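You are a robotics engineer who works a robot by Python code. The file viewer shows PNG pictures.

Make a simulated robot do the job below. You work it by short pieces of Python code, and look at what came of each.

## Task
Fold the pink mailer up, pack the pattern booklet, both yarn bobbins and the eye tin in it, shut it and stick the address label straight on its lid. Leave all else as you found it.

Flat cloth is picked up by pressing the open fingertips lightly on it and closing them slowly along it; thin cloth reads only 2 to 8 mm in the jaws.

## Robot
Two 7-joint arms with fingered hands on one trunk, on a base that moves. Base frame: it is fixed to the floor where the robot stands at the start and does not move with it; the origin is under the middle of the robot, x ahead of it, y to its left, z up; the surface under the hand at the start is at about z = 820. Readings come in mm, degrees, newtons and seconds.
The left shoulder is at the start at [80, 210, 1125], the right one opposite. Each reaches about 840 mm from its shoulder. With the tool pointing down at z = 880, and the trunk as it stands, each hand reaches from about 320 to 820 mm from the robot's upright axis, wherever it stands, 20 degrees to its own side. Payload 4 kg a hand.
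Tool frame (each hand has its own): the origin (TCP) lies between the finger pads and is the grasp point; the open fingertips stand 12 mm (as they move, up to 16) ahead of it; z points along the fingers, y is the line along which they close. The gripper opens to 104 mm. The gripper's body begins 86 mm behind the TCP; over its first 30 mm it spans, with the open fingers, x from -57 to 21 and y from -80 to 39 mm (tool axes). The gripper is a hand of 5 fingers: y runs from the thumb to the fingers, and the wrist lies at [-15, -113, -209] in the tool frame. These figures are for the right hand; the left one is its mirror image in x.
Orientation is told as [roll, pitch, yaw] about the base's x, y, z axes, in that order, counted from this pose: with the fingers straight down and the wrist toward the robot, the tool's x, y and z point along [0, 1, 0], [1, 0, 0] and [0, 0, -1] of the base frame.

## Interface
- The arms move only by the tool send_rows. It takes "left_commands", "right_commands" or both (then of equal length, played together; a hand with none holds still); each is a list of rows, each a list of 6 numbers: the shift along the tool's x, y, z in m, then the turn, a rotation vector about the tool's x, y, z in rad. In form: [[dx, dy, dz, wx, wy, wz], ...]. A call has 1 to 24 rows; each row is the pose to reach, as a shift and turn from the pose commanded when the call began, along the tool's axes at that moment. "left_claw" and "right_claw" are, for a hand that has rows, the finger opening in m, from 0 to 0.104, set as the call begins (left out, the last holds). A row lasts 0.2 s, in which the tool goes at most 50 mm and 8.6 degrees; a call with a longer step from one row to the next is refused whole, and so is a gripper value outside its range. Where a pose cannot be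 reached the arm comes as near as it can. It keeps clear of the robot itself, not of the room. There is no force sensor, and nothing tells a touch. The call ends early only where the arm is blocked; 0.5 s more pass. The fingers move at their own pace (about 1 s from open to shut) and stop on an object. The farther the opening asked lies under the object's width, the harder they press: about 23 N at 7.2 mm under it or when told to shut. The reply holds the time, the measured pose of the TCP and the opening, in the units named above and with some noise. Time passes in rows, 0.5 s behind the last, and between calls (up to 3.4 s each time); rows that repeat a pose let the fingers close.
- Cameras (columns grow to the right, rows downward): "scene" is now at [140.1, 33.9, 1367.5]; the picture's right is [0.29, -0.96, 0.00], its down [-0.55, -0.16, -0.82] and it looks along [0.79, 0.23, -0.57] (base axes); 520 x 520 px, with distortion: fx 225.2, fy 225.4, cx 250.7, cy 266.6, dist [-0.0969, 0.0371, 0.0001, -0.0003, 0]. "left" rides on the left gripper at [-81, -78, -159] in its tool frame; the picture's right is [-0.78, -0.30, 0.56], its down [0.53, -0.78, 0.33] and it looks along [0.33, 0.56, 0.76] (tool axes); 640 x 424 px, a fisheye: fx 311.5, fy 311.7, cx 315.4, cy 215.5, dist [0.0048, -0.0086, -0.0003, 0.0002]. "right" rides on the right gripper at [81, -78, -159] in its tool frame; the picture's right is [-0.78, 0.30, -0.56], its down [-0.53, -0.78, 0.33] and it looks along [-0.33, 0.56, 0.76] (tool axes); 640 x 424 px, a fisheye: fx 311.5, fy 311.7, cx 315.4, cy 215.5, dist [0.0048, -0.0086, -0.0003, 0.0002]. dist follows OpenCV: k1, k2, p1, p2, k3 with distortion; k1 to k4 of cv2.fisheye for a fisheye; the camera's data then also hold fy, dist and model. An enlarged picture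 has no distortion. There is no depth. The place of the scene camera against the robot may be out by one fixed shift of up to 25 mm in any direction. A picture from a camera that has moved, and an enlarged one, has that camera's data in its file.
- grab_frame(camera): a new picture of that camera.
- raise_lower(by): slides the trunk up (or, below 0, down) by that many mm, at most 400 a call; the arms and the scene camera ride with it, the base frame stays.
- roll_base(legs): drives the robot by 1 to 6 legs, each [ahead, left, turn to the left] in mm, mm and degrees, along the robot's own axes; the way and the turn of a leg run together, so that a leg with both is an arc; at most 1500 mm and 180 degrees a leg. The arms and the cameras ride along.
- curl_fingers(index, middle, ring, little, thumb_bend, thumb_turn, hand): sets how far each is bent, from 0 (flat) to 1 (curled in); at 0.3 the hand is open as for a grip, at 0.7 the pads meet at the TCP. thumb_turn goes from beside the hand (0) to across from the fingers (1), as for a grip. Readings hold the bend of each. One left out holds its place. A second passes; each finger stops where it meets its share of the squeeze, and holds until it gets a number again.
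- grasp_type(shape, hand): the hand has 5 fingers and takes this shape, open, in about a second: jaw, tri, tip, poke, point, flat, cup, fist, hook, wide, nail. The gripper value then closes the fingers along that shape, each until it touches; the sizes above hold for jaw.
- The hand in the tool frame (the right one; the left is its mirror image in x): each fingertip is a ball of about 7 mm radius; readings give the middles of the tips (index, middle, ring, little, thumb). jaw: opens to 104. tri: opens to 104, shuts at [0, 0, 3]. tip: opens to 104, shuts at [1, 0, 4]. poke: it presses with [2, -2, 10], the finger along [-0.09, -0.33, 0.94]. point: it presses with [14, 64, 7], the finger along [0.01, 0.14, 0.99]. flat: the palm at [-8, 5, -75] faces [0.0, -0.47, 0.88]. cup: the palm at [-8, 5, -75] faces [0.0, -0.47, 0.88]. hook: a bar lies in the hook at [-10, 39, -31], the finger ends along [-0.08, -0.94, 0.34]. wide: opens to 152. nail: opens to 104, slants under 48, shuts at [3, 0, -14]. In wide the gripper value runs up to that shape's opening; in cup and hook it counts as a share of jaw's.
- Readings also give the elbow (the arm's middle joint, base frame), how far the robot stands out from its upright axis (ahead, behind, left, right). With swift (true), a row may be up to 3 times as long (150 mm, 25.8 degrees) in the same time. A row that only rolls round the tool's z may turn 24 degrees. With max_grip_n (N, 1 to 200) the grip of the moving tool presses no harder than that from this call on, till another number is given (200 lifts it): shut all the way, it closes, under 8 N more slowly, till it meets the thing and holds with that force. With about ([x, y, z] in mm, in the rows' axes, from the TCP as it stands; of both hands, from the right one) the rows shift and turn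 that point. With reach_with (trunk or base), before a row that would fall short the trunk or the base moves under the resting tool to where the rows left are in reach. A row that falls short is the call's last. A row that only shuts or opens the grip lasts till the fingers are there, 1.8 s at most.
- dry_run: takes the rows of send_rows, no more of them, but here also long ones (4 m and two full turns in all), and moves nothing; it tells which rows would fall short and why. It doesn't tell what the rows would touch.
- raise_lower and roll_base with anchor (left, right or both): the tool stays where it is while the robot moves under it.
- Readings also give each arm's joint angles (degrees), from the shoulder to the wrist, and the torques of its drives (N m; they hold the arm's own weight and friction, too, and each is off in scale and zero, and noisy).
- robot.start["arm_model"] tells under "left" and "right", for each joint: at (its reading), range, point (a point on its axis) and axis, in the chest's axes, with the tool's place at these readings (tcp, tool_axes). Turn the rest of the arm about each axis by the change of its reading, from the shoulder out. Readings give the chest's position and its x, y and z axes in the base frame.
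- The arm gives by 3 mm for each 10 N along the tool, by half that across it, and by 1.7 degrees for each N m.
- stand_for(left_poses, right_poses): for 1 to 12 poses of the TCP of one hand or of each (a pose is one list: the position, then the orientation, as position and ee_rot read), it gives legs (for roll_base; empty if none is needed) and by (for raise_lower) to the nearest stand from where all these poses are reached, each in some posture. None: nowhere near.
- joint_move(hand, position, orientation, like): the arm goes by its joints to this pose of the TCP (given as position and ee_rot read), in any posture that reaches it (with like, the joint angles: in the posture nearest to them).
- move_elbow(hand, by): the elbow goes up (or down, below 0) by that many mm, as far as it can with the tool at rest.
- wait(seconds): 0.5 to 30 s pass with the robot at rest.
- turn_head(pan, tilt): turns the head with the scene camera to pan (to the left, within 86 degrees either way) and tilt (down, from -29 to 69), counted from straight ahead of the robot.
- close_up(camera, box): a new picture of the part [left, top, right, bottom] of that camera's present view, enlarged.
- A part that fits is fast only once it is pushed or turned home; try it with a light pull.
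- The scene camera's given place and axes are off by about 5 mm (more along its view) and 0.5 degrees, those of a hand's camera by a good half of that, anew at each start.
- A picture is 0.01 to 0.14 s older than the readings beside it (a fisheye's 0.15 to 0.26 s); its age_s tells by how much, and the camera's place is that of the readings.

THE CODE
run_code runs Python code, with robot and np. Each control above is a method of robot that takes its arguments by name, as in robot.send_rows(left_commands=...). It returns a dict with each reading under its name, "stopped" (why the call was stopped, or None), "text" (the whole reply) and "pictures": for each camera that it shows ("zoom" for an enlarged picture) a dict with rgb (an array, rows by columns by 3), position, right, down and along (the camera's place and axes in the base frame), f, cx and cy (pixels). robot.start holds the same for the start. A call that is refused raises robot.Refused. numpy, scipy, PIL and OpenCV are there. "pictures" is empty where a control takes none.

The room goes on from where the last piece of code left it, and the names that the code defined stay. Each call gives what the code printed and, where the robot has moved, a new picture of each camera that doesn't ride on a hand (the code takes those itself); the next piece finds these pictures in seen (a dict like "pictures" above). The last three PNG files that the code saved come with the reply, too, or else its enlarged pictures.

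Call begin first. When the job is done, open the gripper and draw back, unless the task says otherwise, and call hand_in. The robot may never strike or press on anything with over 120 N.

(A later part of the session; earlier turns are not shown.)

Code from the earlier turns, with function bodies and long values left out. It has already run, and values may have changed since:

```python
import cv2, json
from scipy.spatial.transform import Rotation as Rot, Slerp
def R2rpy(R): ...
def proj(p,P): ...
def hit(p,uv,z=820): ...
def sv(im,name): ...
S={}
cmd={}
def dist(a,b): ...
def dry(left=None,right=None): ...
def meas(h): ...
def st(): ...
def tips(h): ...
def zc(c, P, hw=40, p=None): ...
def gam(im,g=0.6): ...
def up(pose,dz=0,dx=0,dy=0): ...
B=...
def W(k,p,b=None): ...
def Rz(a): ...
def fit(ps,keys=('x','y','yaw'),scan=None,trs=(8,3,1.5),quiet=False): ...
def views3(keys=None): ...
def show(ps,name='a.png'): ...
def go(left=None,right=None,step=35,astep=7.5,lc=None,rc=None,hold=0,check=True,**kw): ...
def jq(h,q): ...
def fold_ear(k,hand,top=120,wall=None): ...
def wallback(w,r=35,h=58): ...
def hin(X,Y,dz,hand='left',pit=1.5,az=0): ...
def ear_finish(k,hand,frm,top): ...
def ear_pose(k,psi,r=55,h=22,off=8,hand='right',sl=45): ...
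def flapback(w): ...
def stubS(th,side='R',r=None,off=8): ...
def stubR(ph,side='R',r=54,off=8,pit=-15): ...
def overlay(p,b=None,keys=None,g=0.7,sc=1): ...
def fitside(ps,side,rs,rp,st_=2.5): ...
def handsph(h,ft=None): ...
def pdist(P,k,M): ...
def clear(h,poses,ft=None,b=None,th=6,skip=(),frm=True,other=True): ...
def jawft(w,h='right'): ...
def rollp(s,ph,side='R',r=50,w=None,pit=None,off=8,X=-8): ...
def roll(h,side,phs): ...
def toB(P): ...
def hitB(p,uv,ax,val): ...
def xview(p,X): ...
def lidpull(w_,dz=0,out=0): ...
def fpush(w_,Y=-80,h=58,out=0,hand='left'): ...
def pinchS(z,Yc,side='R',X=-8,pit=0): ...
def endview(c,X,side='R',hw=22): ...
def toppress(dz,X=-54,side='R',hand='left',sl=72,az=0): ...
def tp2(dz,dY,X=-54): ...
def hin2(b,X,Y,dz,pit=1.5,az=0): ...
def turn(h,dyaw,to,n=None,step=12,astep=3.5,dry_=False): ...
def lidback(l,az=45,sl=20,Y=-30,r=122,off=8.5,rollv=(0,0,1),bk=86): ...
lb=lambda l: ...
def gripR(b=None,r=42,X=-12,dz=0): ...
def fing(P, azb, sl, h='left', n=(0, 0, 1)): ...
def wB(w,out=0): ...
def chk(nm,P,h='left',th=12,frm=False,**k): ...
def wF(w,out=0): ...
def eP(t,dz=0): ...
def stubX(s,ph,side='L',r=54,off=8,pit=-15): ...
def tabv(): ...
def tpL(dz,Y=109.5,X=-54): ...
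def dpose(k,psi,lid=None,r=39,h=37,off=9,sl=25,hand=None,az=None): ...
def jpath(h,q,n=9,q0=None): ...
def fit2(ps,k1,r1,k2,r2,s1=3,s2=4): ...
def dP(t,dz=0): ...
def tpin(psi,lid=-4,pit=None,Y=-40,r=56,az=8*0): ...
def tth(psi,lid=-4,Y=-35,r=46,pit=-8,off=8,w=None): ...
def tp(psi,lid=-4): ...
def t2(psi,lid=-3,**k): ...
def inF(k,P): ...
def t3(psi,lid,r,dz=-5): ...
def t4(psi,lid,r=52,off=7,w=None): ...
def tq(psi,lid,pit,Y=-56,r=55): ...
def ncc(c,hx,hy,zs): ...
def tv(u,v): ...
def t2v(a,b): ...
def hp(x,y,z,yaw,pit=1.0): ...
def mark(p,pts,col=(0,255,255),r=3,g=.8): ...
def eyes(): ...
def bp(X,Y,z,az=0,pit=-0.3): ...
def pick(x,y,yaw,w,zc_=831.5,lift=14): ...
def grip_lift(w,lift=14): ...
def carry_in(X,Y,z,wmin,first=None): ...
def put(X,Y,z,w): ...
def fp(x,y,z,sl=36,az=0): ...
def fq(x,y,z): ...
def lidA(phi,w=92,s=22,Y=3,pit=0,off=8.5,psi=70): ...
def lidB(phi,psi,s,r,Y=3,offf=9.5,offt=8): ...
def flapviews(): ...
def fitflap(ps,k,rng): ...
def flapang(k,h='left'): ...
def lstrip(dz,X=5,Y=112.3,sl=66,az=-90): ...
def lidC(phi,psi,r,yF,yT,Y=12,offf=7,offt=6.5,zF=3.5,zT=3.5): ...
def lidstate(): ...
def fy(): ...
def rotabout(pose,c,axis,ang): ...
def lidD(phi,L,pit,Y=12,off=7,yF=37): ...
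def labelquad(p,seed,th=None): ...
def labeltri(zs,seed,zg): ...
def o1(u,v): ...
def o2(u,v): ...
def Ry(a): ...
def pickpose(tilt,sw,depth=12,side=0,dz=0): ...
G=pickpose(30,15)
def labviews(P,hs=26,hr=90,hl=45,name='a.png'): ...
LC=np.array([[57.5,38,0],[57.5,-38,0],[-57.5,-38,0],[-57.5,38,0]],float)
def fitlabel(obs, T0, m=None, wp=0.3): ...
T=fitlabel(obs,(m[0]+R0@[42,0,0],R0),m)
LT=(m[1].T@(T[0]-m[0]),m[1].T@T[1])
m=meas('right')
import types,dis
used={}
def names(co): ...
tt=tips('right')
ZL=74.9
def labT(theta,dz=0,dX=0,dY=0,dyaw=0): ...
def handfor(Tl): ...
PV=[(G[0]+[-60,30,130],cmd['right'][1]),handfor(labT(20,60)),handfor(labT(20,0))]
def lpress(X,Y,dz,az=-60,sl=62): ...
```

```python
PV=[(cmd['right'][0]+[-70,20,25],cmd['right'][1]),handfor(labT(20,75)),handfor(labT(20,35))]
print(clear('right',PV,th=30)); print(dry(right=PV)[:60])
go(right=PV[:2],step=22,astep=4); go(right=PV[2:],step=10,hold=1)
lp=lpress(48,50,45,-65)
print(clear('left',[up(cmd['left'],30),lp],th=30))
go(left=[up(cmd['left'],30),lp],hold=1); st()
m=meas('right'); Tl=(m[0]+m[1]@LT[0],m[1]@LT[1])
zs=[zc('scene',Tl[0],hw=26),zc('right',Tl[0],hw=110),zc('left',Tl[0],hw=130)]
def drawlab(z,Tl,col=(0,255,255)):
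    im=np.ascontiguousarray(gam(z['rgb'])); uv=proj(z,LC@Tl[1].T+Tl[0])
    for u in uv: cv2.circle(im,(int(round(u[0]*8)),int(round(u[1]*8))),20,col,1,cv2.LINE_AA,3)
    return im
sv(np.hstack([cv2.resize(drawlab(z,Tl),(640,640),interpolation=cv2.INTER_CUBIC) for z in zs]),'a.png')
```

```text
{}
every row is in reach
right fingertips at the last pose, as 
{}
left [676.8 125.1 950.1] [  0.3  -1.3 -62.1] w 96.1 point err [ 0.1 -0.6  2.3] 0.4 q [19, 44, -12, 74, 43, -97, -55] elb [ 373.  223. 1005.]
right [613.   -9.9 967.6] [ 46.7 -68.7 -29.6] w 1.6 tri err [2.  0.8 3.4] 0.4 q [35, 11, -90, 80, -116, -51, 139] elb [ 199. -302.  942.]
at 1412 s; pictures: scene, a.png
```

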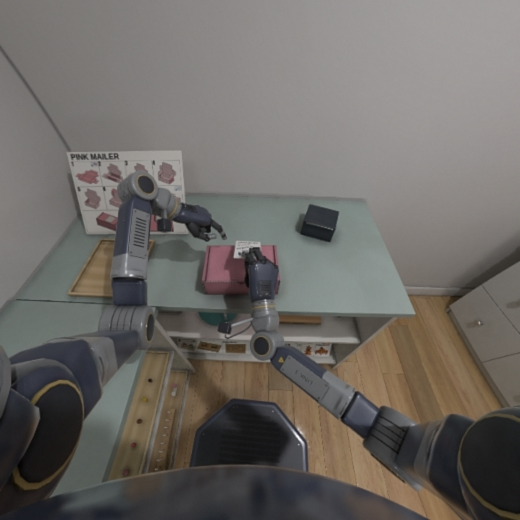

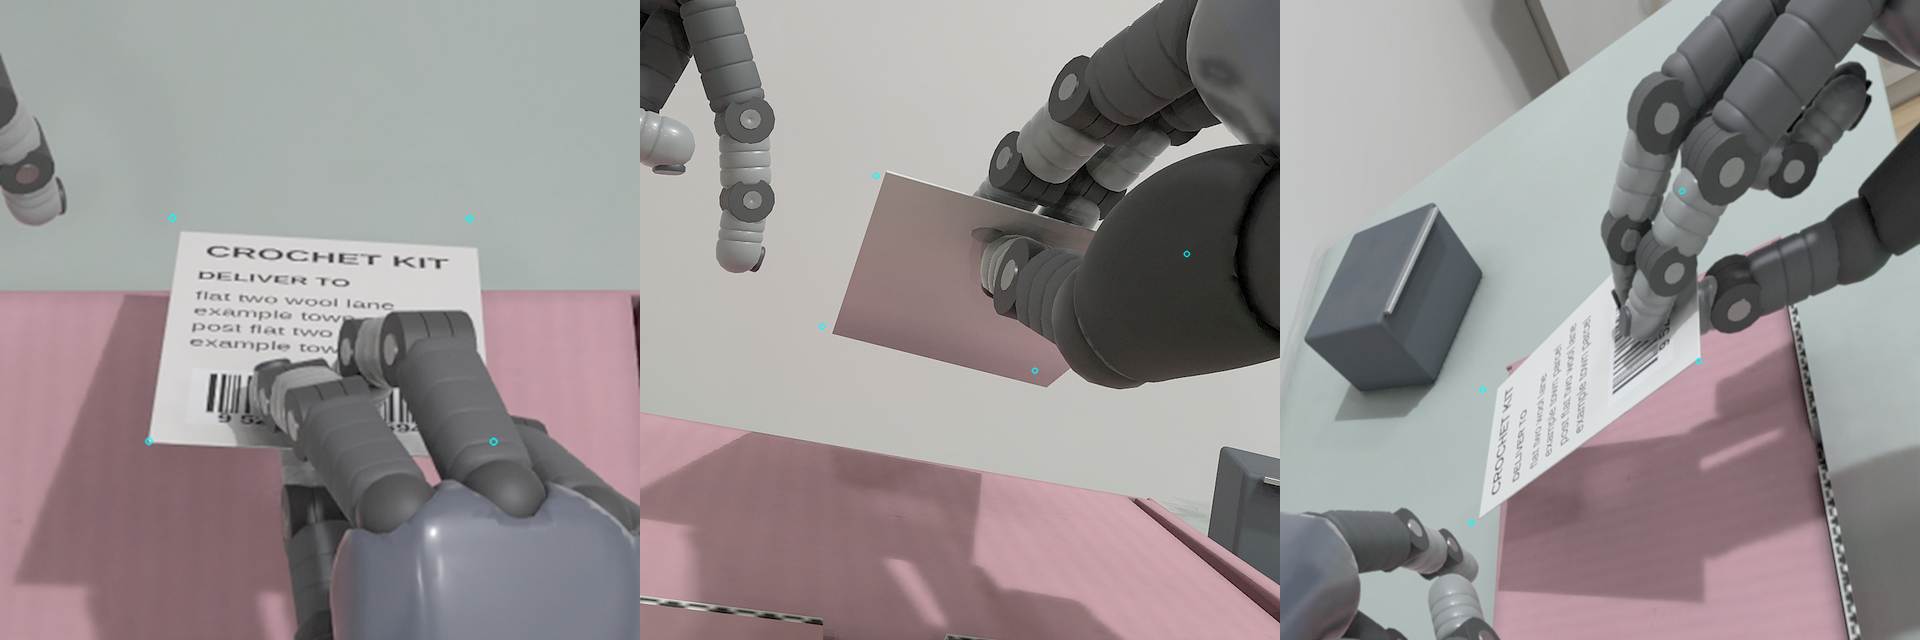

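```python
ka=520/640
obs=[(zs[0],0,np.array([180,231])*ka),(zs[0],1,np.array([476,248])*ka),(zs[0],3,np.array([149,442])*ka),(zs[1],3,(886-640,171)),(zs[1],0,(833-640,332)),(zs[1],1,(1047-640,387)),(zs[2],0,(1479-1280,519)),(zs[2],1,(1496-1280,388)),(zs[2],3,(1699-1280,360))]
Tl=fitlabel(obs,Tl,m,wp=0.1)
print(Rot.from_matrix(Rz(-B['yaw'])@Tl[1]).as_euler('xyz',degrees=True).round(1)); print(toB(LC@Tl[1].T+Tl[0]).round(1))
LT=(m[1].T@(Tl[0]-m[0]),m[1].T@Tl[1])
def handcmd(Tl_):
    # command that brings the measured hand to the wanted pose
    want=handfor(Tl_); mm=meas('right'); return (want[0]-(mm[0]-cmd['right'][0]),want[1]@mm[1].T@cmd['right'][1])
go(right=[handcmd(labT(20,10))],step=6,astep=2,hold=2); st()
ps=views3(); B['lid']=91; fit(ps)
m=meas('right'); Tl=(m[0]+m[1]@LT[0],m[1]@LT[1])
zs=[zc('scene',Tl[0],hw=26),zc('right',Tl[0],hw=110),zc('left',Tl[0],hw=130)]
sv(np.hstack([cv2.resize(drawlab(z,Tl),(640,640),interpolation=cv2.INTER_CUBIC) for z in zs]),'a.png'); print(toB(LC@Tl[1].T+Tl[0]).round(1))
```

```text
res [1.0, 1.1, 0.3, 1.3, 1.5, 1.4, 0.8, 0.5, 1.3] 0.2
[ 2.6 21.9 -1.4]
[[ 56.4  15.2 111. ]
 [ 53.3 -60.7 107.8]
 [-53.4 -58.1 150.7]
 [-50.3  17.8 153.8]]
left [676.6 125.  950.3] [  0.3  -1.3 -62.1] w 96.1 point err [-0.1 -0.8  2.5] 0.4 q [19, 44, -12, 74, 43, -97, -55] elb [ 373.  223. 1005.]
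right [612.4 -10.1 940.3] [ 42.4 -71.5 -23.1] w 1.6 tri err [0.9 0.4 3.6] 0.4 q [36, 14, -94, 74, -121, -54, 146] elb [ 211. -312.  943.]
{'x': 648.5, 'y': 10.5, 'yaw': 3.1}
[[ 55.4  17.6  84.8]
 [ 55.5 -58.4  85.1]
 [-52.4 -58.4 124.7]
 [-52.6  17.6 124.4]]
at 1413 s; pictures: scene, a.png
```

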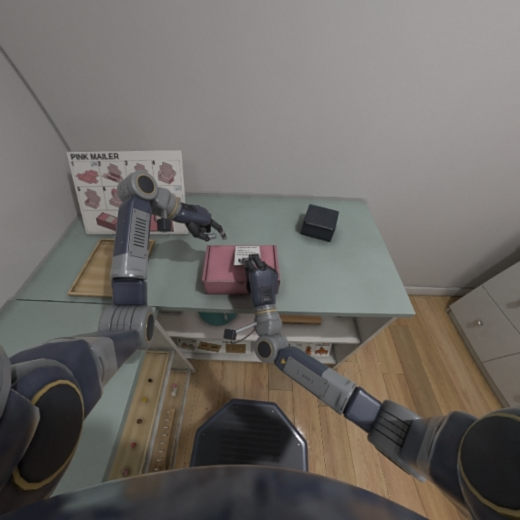

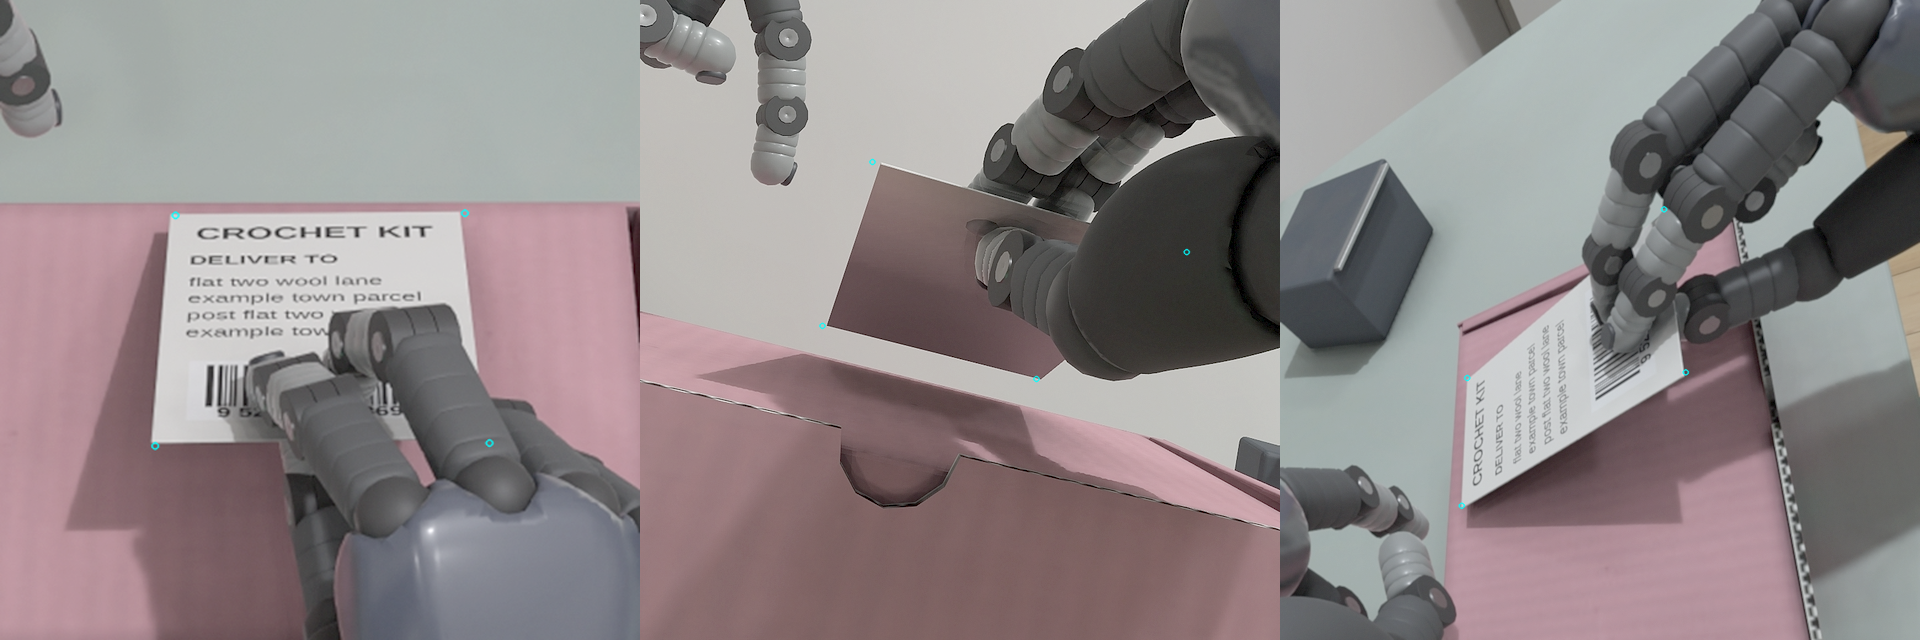

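```python
go(right=[handcmd(labT(20,3,dX=0.5,dyaw=-0.6))],left=[lpress(47,-10,22,-65)],step=8,hold=2)
go(right=[handcmd(labT(19.5,-0.8,dX=0.5,dyaw=-0.6))],step=2,hold=2); st()
m=meas('right'); Tl=(m[0]+m[1]@LT[0],m[1]@LT[1])
zs=[zc('scene',Tl[0],hw=26),zc('right',Tl[0],hw=110),zc('left',Tl[0],hw=130)]
sv(np.hstack([cv2.resize(drawlab(z,Tl),(640,640),interpolation=cv2.INTER_CUBIC) for z in zs]),'a.png'); print(toB(LC@Tl[1].T+Tl[0]).round(1), toB(tips('left')[0]))
```

```text
left [679.4  63.4 926.2] [  0.3  -1.3 -62.1] w 96.1 point err [ 0.5 -2.1  1.4] 0.4 q [12, 41, -14, 74, 41, -90, -51] elb [366. 198. 996.]
right [613.5  -8.7 927.1] [ 44.3 -72.4 -25.5] w 1.4 tri err [1.1 1.1 1.6] 0.3 q [29, 15, -90, 70, -120, -58, 148] elb [ 222. -311.  945.]
[[ 57.5  18.1  73.4]
 [ 56.8 -57.9  73.6]
 [-51.9 -56.8 111.1]
 [-51.2  19.2 111. ]] [ 46.84614234 -11.1256083  106.53228313]
at 1417 s; pictures: scene, a.png
```

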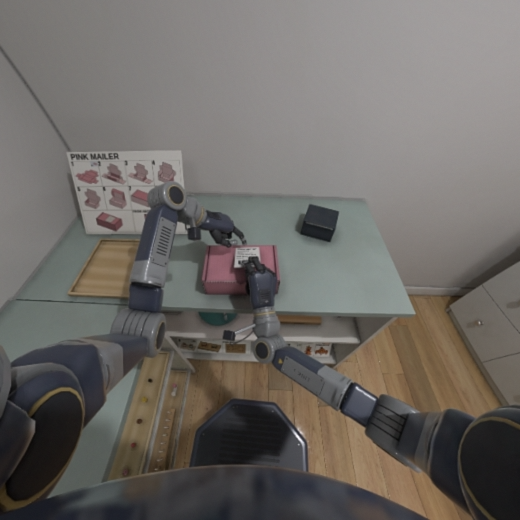

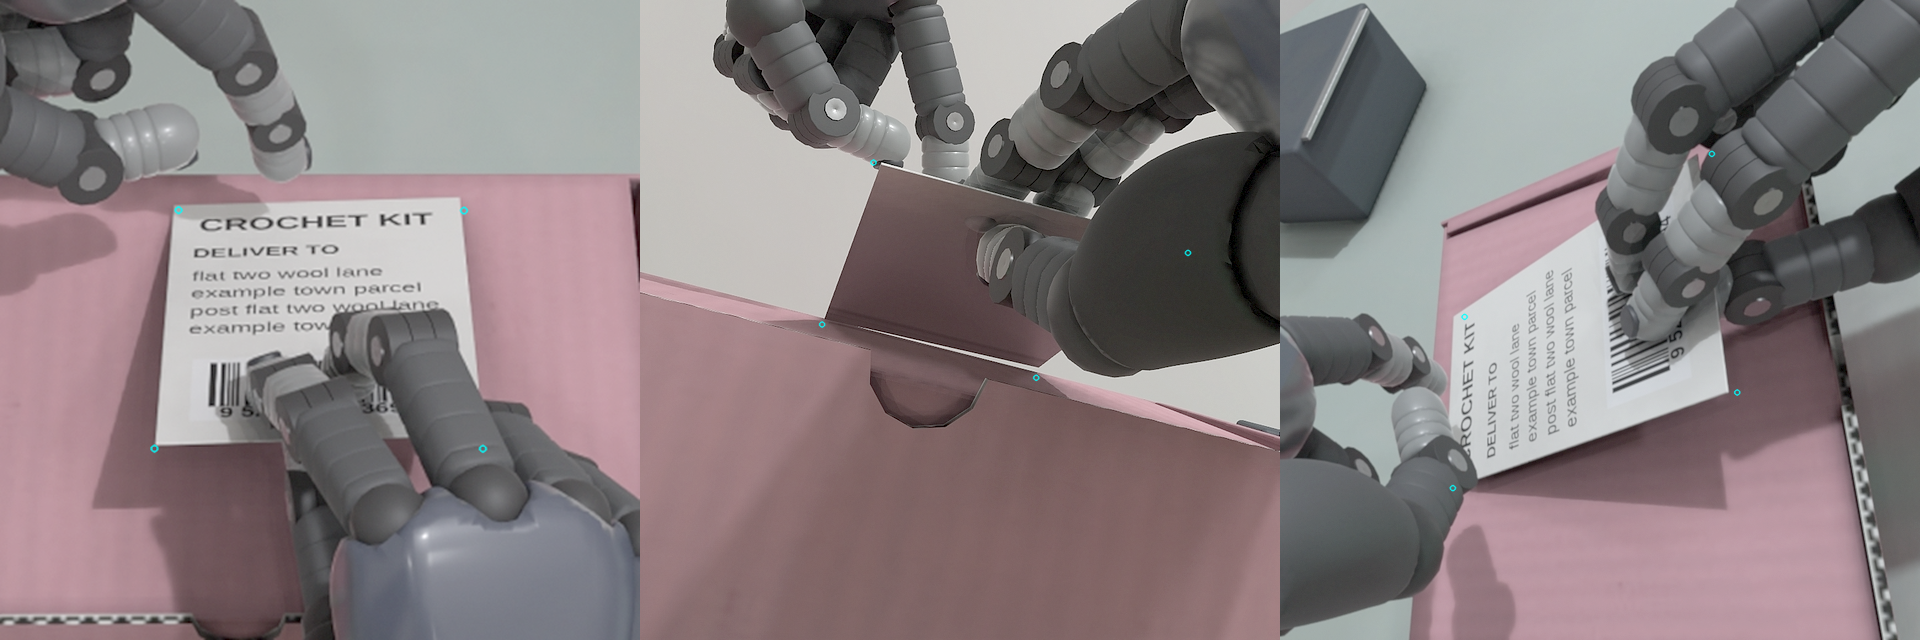

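```python
go(left=[lpress(47,-19,9,-65),lpress(47,-19,4,-65)],step=5,hold=1)
go(left=[lpress(47,-18.5,-2.5,-65)],step=2,hold=2); st()
def labcheck():
    Pc=W('base',(0,-20,85))
    zs=[zc('scene',Pc,hw=26),zc('right',Pc,hw=120),zc('left',Pc,hw=140)]
    Tt=labT(0)
    sv(np.hstack([cv2.resize(drawlab(z,Tt),(640,640),interpolation=cv2.INTER_CUBIC) for z in zs]),'a.png'); return zs
zs=labcheck(); print(toB(tips('left')[0]),S['left_fingertips'][0],toB(tips('right')[[0,1,4]]).round(1))
```

```text
left [679.7  54.2 901.5] [  0.3  -1.8 -62.1] w 0.1 point err [ 0.3 -2.7  1.2] 0.7 q [11, 39, -14, 72, 41, -86, -52] elb [359. 194. 992.]
right [613.3  -8.7 927. ] [ 44.3 -72.4 -25.5] w 0.2 tri err [0.9 1.  1.5] 0.3 q [29, 15, -90, 70, -120, -58, 148] elb [ 221. -309.  945.]
[ 47.95044397 -21.76931827  83.43860747] [-13.6, 64.0, -1.0] [[-32.4  -8.9 111.2]
 [-28.4 -26.8 110.9]
 [-36.4 -15.8 101.2]]
at 1420 s; pictures: scene, a.png
```

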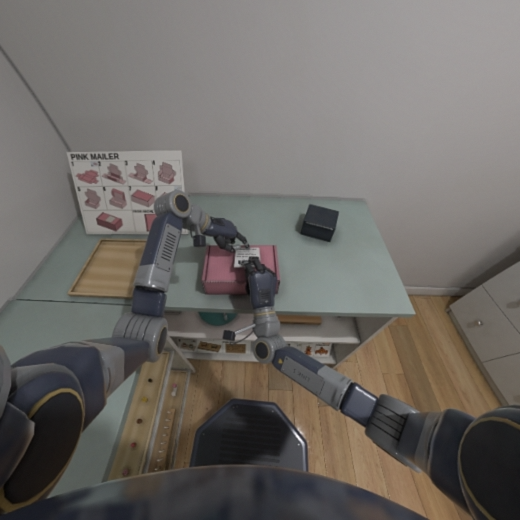

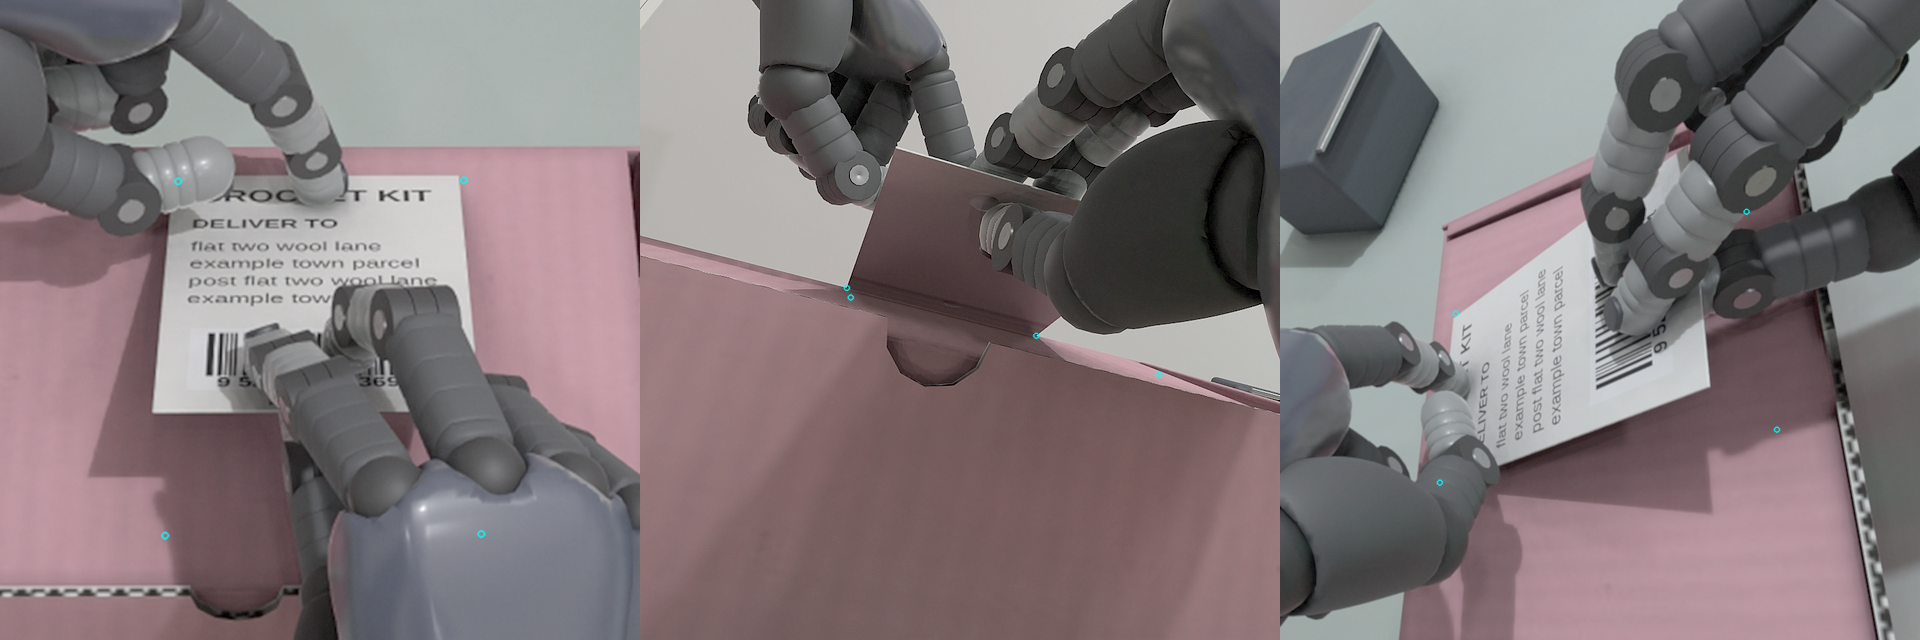

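```python
go(left=[lpress(47,-17.5,-5.5,-65)],step=2,hold=1)
go(rc=14,hold=4)
p0=cmd['right']; ub=Rz(B['yaw'])@np.array([1.,0,0])
PW=[(p0[0]-ub*a+[0,0,-dz],p0[1]) for a,dz in ((8,2),(16,5),(24,8),(34,9))]
print(toB(tips('right')[[0,1,4]]).round(1)); print([clear('right',[p],frm=False,th=15,other=False) for p in PW])
zs=labcheck()
```

```text
[[-31.1  -9.8 120.5]
 [-26.2 -27.  116.8]
 [-38.5 -14.3  91.2]]
[{'F': (1, 'thb', 0), 'lid': (4, 'thb', 0), 'tuck': (4, 'thb', 0)}, {'F': (0, 'thb', 0), 'lid': (4, 'tip4', 0), 'tuck': (4, 'tip4', 0)}, {'F': (-2, 'tip4', 0), 'lid': (3, 'tip4', 0), 'tuck': (3, 'tip4', 0)}, {'F': (-1, 'tip4', 0), 'lid': (3, 'tip4', 0), 'tuck': (3, 'tip4', 0)}]
at 1423 s; pictures: scene, a.png
```

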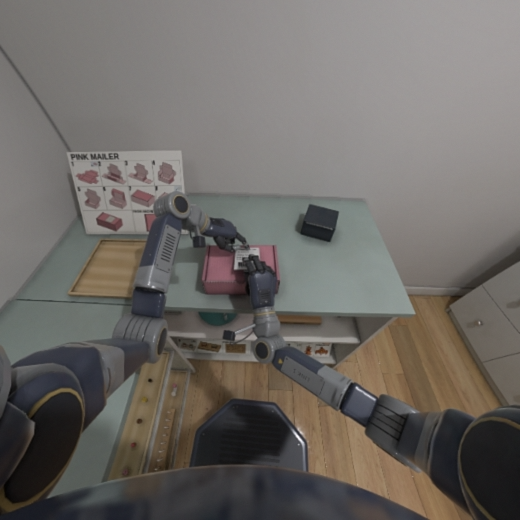

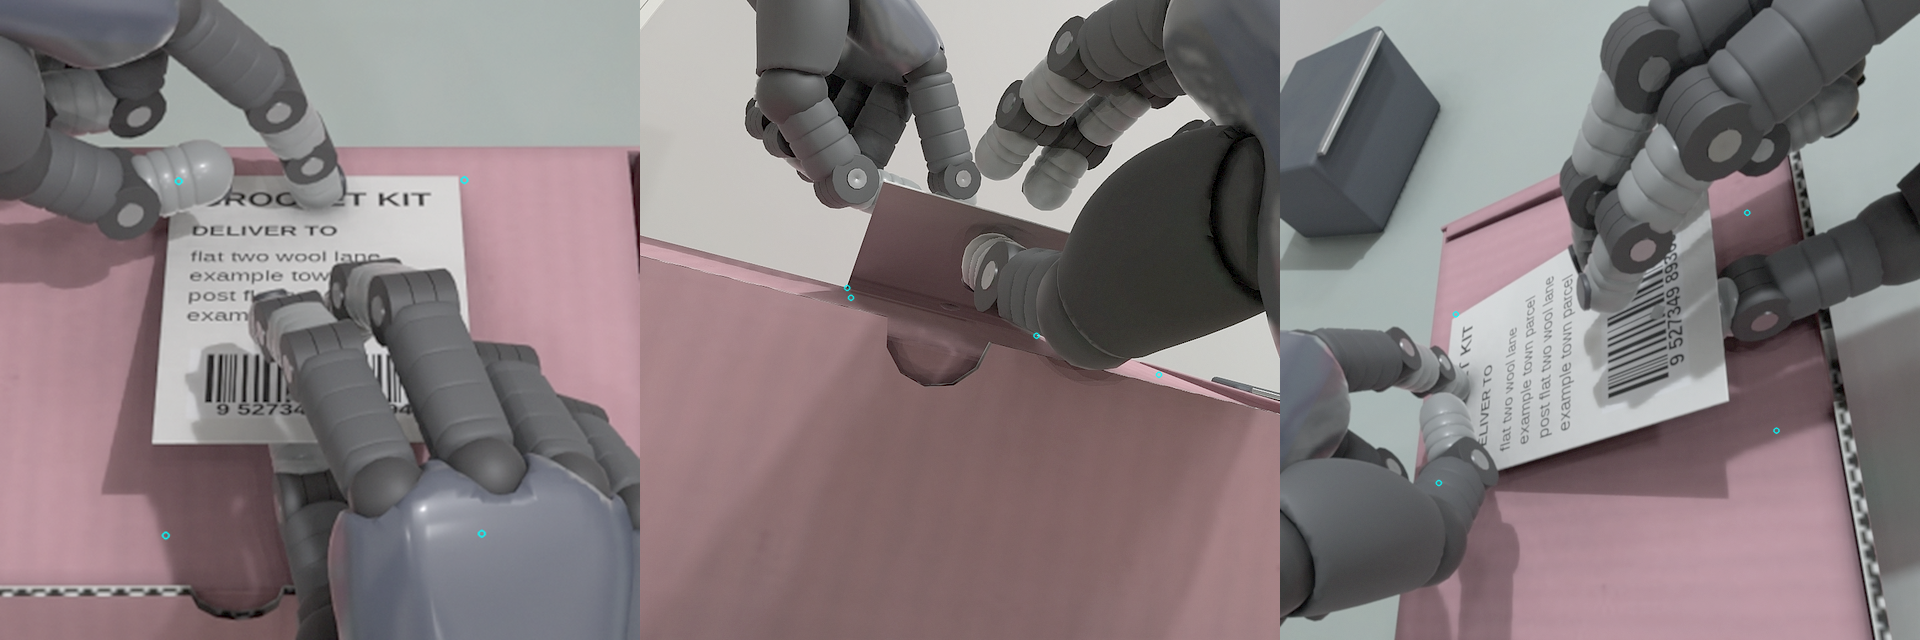

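```python
PW=[(p0[0]-ub*a+[0,0,-dz],p0[1]) for a,dz in ((8,0),(16,2),(24,4),(34,4))]
print([clear('right',[p],frm=False,th=15,other=False) for p in PW])
lq=[lpress(47,-17.5,-5.5-d,-65) for d in (0.3,0.6,1.2,2.5)]
go(right=PW,left=lq,step=3,hold=2); st()
zs=labcheck(); print(toB(tips('left')[0]),S['left_fingertips'][0],toB(tips('right')[[0,1,4]]).round(1))
```

```text
[{'F': (3, 'thb', 0), 'lid': (6, 'thb', 0), 'tuck': (6, 'thb', 0)}, {'F': (2, 'thb', 0), 'lid': (7, 'tip4', 0), 'tuck': (7, 'tip4', 0)}, {'F': (2, 'tip4', 0), 'lid': (6, 'tip4', 0), 'tuck': (6, 'tip4', 0)}, {'F': (4, 'tip4', 0), 'lid': (8, 'tip4', 0), 'tuck': (8, 'tip4', 0)}]
left [680.   55.1 898.5] [  0.3  -2.5 -62.2] w 95.7 point err [ 0.7 -2.9  3.7] 1.4 q [12, 39, -14, 71, 41, -86, -53] elb [357. 194. 989.]
right [578.8 -12.6 923.8] [ 44.3 -72.5 -25.5] w 14.1 tri err [ 0.4 -1.   2.3] 0.3 q [47, 13, -109, 74, -121, -61, 146] elb [ 200. -320.  942.]
[ 47.06364688 -17.50106215  80.46517587] [-13.2, 60.4, -0.4] [[-65.5 -11.7 117.1]
 [-60.7 -28.9 113.4]
 [-72.9 -16.2  87.8]]
at 1427 s; pictures: scene, a.png
```

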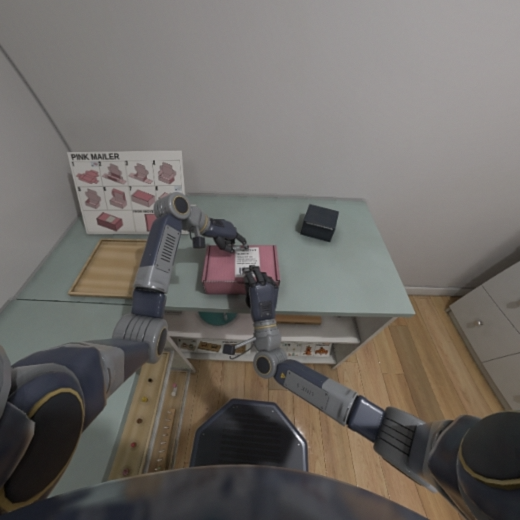

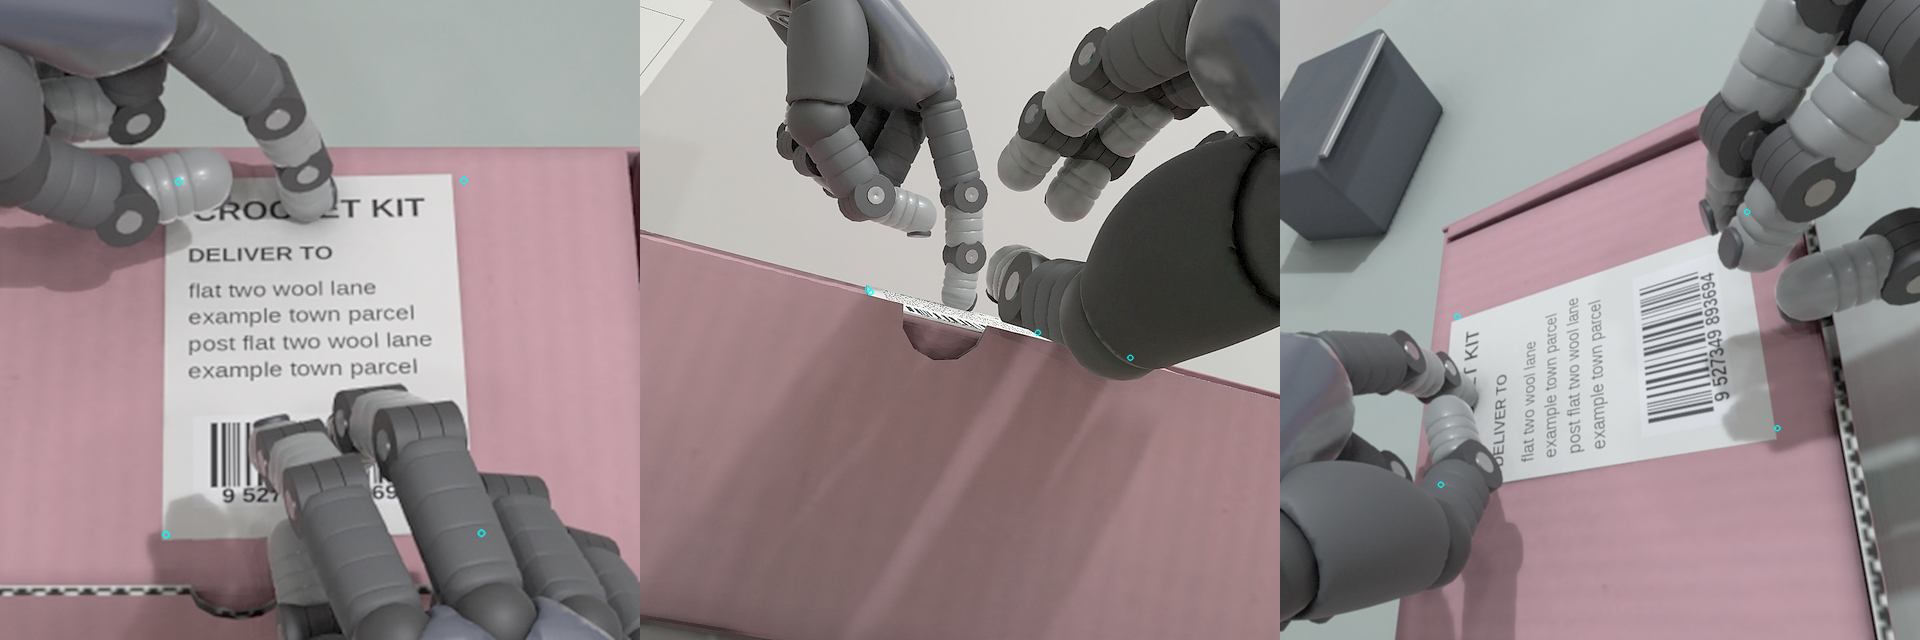

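```python
p=cmd['right']
go(right=[(p[0]-ub*15+[0,0,25],p[1]),(p[0]+[-20,-60,80],p[1])],step=15)
go(left=[lpress(47,-17.5,8,-65),lpress(47,10,45,-65),lpress(20,110,70,-65)],step=10,hold=1)
PRk=hp(540,-290,1030,0,-35); print(dry(right=[PRk])[:80]); go(right=[PRk],hold=1)
ps=views3(); fit(ps); fit(ps,keys=('x','y','yaw','lid'),trs=(3,1.5)); show(ps)
def labelmeas():
    z=zc('scene',W('base',(0,-20,75)),hw=26); q=labelquad(z,W('base',(-52,-50,75)),th=None) if False else None
    g=z['rgb'].astype(int); msk=((g[...,0]-g[...,1])<22)&(g.sum(2)>60)
    uv=proj(z,W('base',[(68,40,75),(68,-80,75),(-66,-80,75),(-66,40,75)])); roi=np.zeros(msk.shape,np.uint8); cv2.fillConvexPoly(roi,uv.round().astype(np.int32),1)
    zz=dict(z); zz['rgb']=np.repeat((cv2.morphologyEx((msk&(roi>0)).astype(np.uint8),cv2.MORPH_CLOSE,np.ones((5,5)))*255)[...,None],3,2)
    q=labelquad(zz,W('base',(0,-20,75)),th=128); C=np.array([toB(hit(z,u,821+74.3)) for u in q]); print(C.round(1),'centre',C.mean(0).round(1))
    print('edge angles',[round(float((np.degrees(np.arctan2(*(C[(i+1)%4]-C[i])[1::-1]))+45)%90-45),2) for i in range(4)])
    return C
C=labelmeas()
```

```text
every row is in reach
right fingertips at the last pose, as now bent (base frame
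{'x': 648.9, 'y': 10.5, 'yaw': 2.9}
{'x': 648.9, 'y': 10.6, 'yaw': 2.9, 'lid': 90.4}
[[ 57.7 -54.8  74.3]
 [-58.9 -56.4  74.3]
 [-60.1  19.   74.3]
 [ 56.4  21.2  74.3]] centre [ -1.2 -17.8  74.3]
edge angles [0.81, 0.94, 1.07, 0.94]
at 1435 s; pictures: scene, a.png
```

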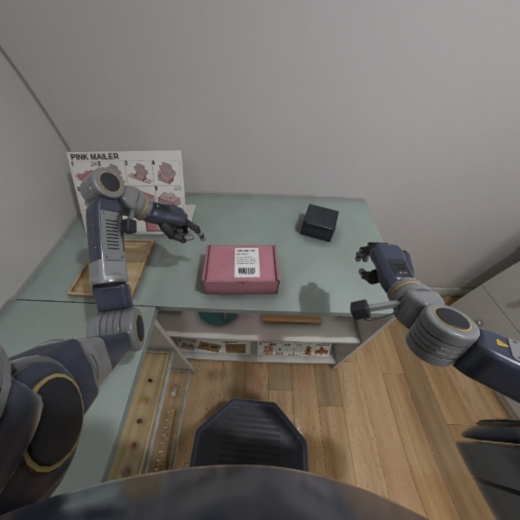

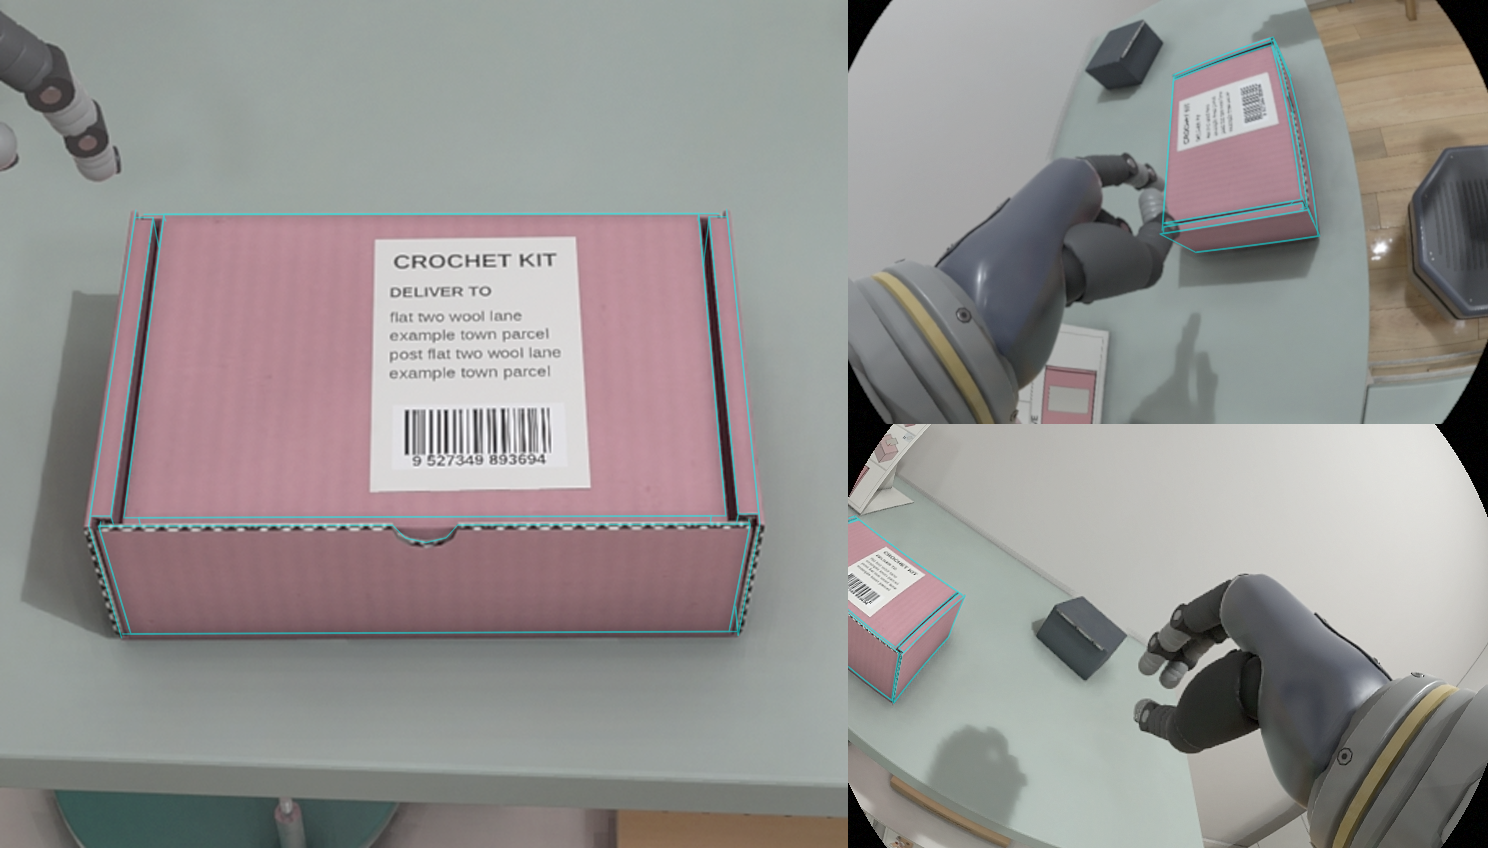

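```python
def dab(X,Y,depth=12,sl=64,az=-62):
    go(left=[lpress(X,Y,12,az,sl)],step=20)
    go(left=[lpress(X,Y,0,az,sl),lpress(X,Y+0.6,-depth,az,sl)],step=4,hold=4)
    mm=meas('left'); print((X,Y),'give',(mm[0]-cmd['left'][0]).round(1),round(dist(mm,cmd['left'])[1],1),'tip',toB(tips('left')[0]).round(1))
    go(left=[lpress(X,Y,0,az,sl),lpress(X,Y,14,az,sl)],step=6)
print(clear('left',[lpress(0,-16,12,-62,64)],th=10),dry(left=[lpress(x_,y_,d_,-62,64) for x_,y_,d_ in ((0,-16,12),(0,-16,-12),(45,-43,-12),(-47,-43,-12),(-47,10,-12))])[:80])
dab(0,-16,13)
go(left=[lpress(10,100,60,-62,64)],step=25,hold=1)
ps=views3(); fit(ps,keys=('x','y','yaw','lid'),trs=(3,1.5)); C=labelmeas()
```

```text
{} every row is in reach
left fingertips at the last pose, as now bent (base frame)
(0, -16) give [ 0.6 -2.7  7.2] 2.1 tip [ -0.9 -18.7  79.1]
{'x': 649.0, 'y': 10.0, 'yaw': 3.0, 'lid': 90.4}
[[ 57.8 -54.3  74.3]
 [-59.  -55.7  74.3]
 [-59.9  19.8  74.3]
 [ 56.4  21.6  74.3]] centre [ -1.2 -17.2  74.3]
edge angles [0.67, 0.72, 0.92, 1.03]
at 1444 s; pictures: scene, 2551_zoom.png, 2555_zoom.png
```

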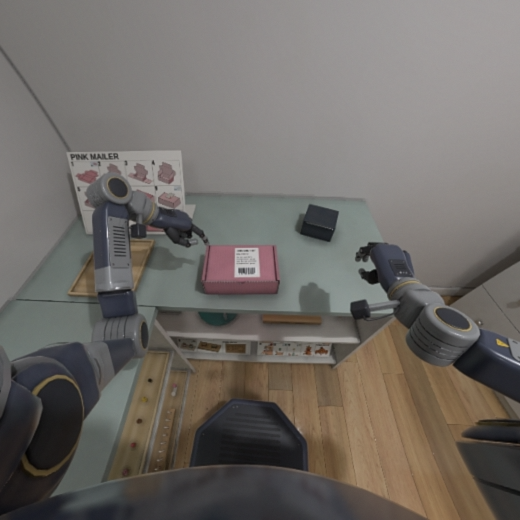

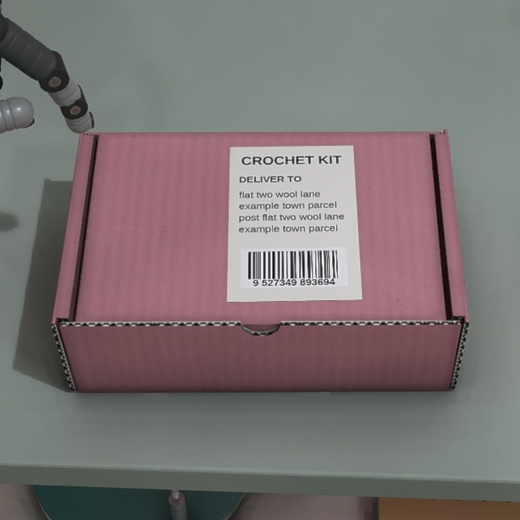

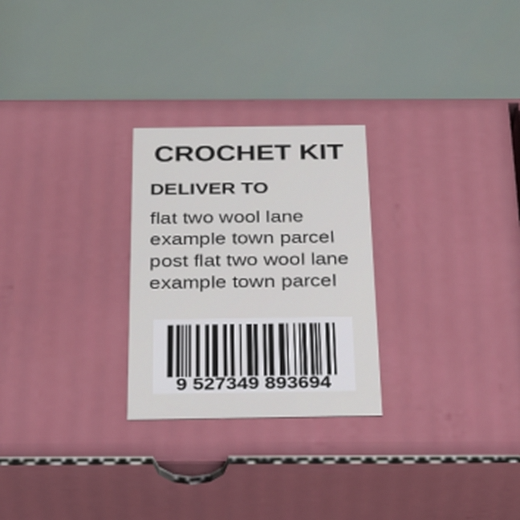

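```python
go(left=[lpress(40,8,25,-62,64)],step=25)
for X_,Y_ in ((44,9),(44,-15),(44,-40),(15,-40),(-17,-40),(-46,-40),(-46,-16),(-46,9),(-17,9),(15,9),(22,-16),(-24,-16)):
    dab(X_,Y_,11)
go(left=[lpress(10,100,60,-62,64)],step=25,hold=1)
ps=views3(); fit(ps); fit(ps,keys=('x','y','yaw','lid'),trs=(3,1.5)); C=labelmeas(); show(ps)
```

```text
(44, 9) give [ 0.4 -0.5  3.6] 1.6 tip [44.2  9.8 77.7]
(44, -15) give [ 0.1 -1.3  3.9] 1.5 tip [ 43.3 -15.9  76.7]
(44, -40) give [ 0.  -2.7  6.8] 1.4 tip [ 43.9 -42.1  80.5]
(15, -40) give [ 0.7 -0.5  4. ] 1.4 tip [ 15.2 -41.6  77.3]
(-17, -40) give [ 1.  -0.6  3.8] 1.3 tip [-15.7 -39.8  77.1]
(-46, -40) give [-1.2 -0.8  3.2] 1.2 tip [-46.6 -40.1  76.3]
(-46, -16) give [-0.1 -1.3  3. ] 1.2 tip [-46.  -16.9  75.7]
(-46, 9) give [-0.2 -0.9  2.4] 1.1 tip [-46.8   7.3  77.2]
(-17, 9) give [ 0.7 -2.1  5.5] 1.1 tip [-16.6   7.7  78.4]
(15, 9) give [-0.4 -2.8  4. ] 1.5 tip [13.9  7.  77.7]
(22, -16) give [ 1.4 -2.3  5.8] 1.2 tip [ 22.9 -17.6  79.3]
(-24, -16) give [ 0.9 -0.6  4.2] 1.1 tip [-23.5 -17.2  78.4]
{'x': 649.1, 'y': 10.5, 'yaw': 2.8}
{'x': 649.1, 'y': 10.4, 'yaw': 2.8, 'lid': 91.5}
[[ 57.7 -54.7  74.3]
 [-58.8 -56.4  74.3]
 [-60.1  19.   74.3]
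 [ 56.5  21.2  74.3]] centre [ -1.2 -17.7  74.3]
edge angles [0.84, 0.98, 1.07, 0.9]
at 1499 s; pictures: scene, a.png
```

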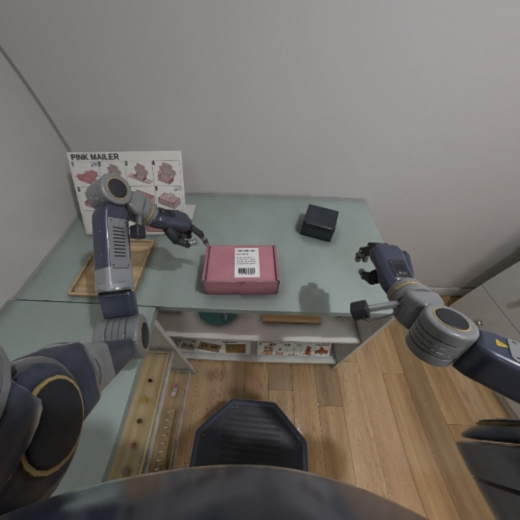

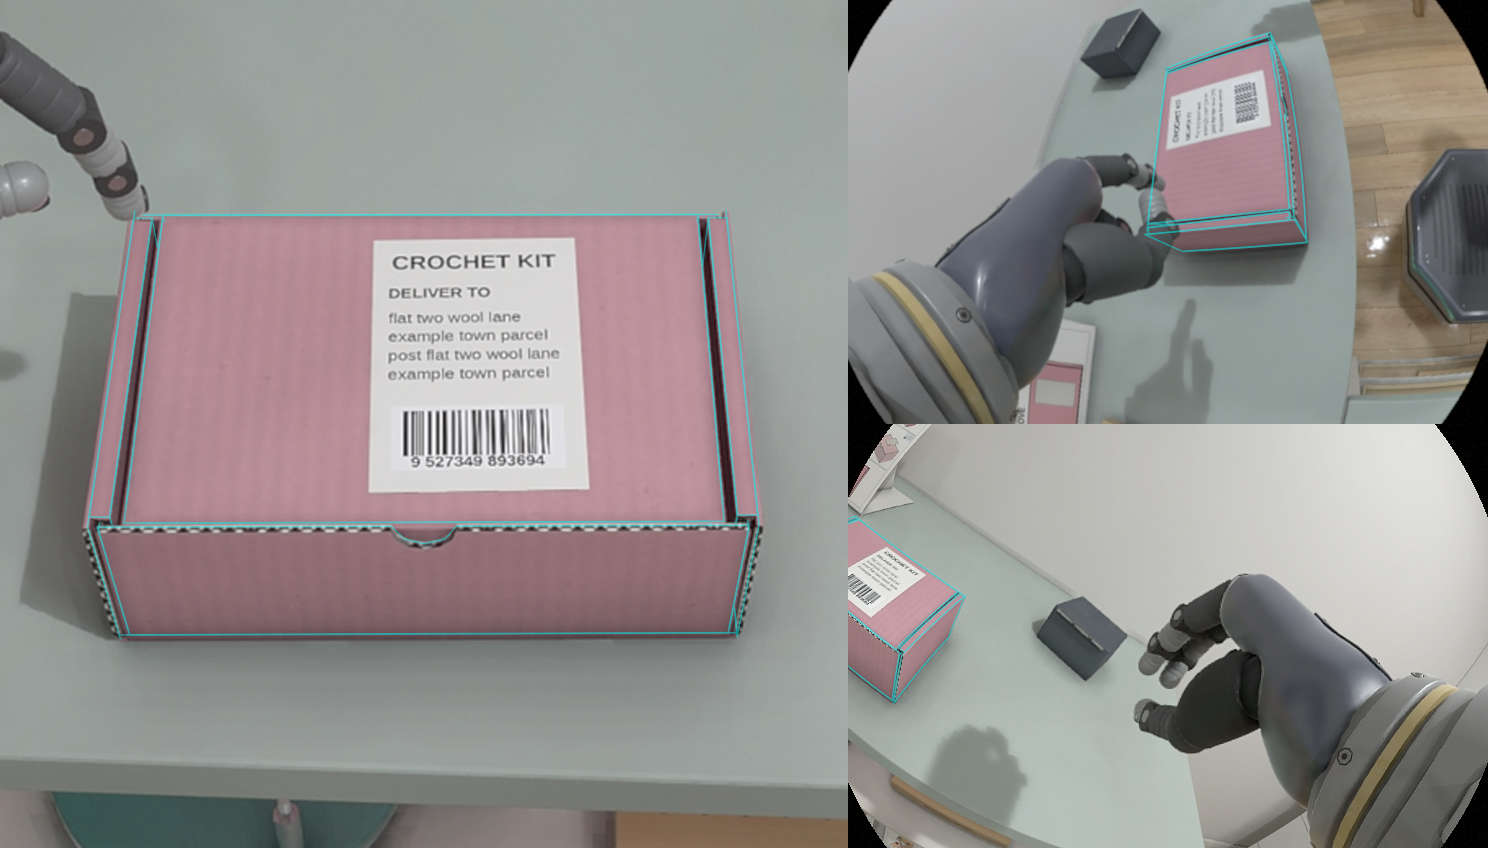

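```python
go(left=[lpress(0,-10,14,-62,50)],step=25)
go(left=[lpress(0,-10,0,-62,50),lpress(0,-10,-7,-62,50)],step=3,hold=2)
print(toB(tips('left')[0]).round(1),S['left_fingertips'][0])
go(left=[lpress(0,-22,-7,-62,50)],step=3,hold=2)
print(toB(tips('left')[0]).round(1),S['left_fingertips'][0])
go(left=[lpress(0,-22,14,-62,50),lpress(10,100,60,-62,60)],step=12,hold=1)
ps=views3(); fit(ps); fit(ps,keys=('x','y','yaw','lid'),trs=(3,1.5)); C=labelmeas(); show(ps)
```

```text
[ 0.6 -9.3 78.8] [-12.9, 63.1, -0.4]
[ -1.8 -23.1  79.7] [-14.9, 63.2, -1.1]
{'x': 649.0, 'y': 10.2, 'yaw': 2.8}
{'x': 648.9, 'y': 10.1, 'yaw': 2.8, 'lid': 90.6}
[[ 58.  -54.4  74.3]
 [-58.6 -56.2  74.3]
 [-59.9  19.2  74.3]
 [ 56.6  21.6  74.3]] centre [ -1.  -17.4  74.3]
edge angles [0.91, 1.05, 1.19, 1.04]
at 1509 s; pictures: scene, a.png
```

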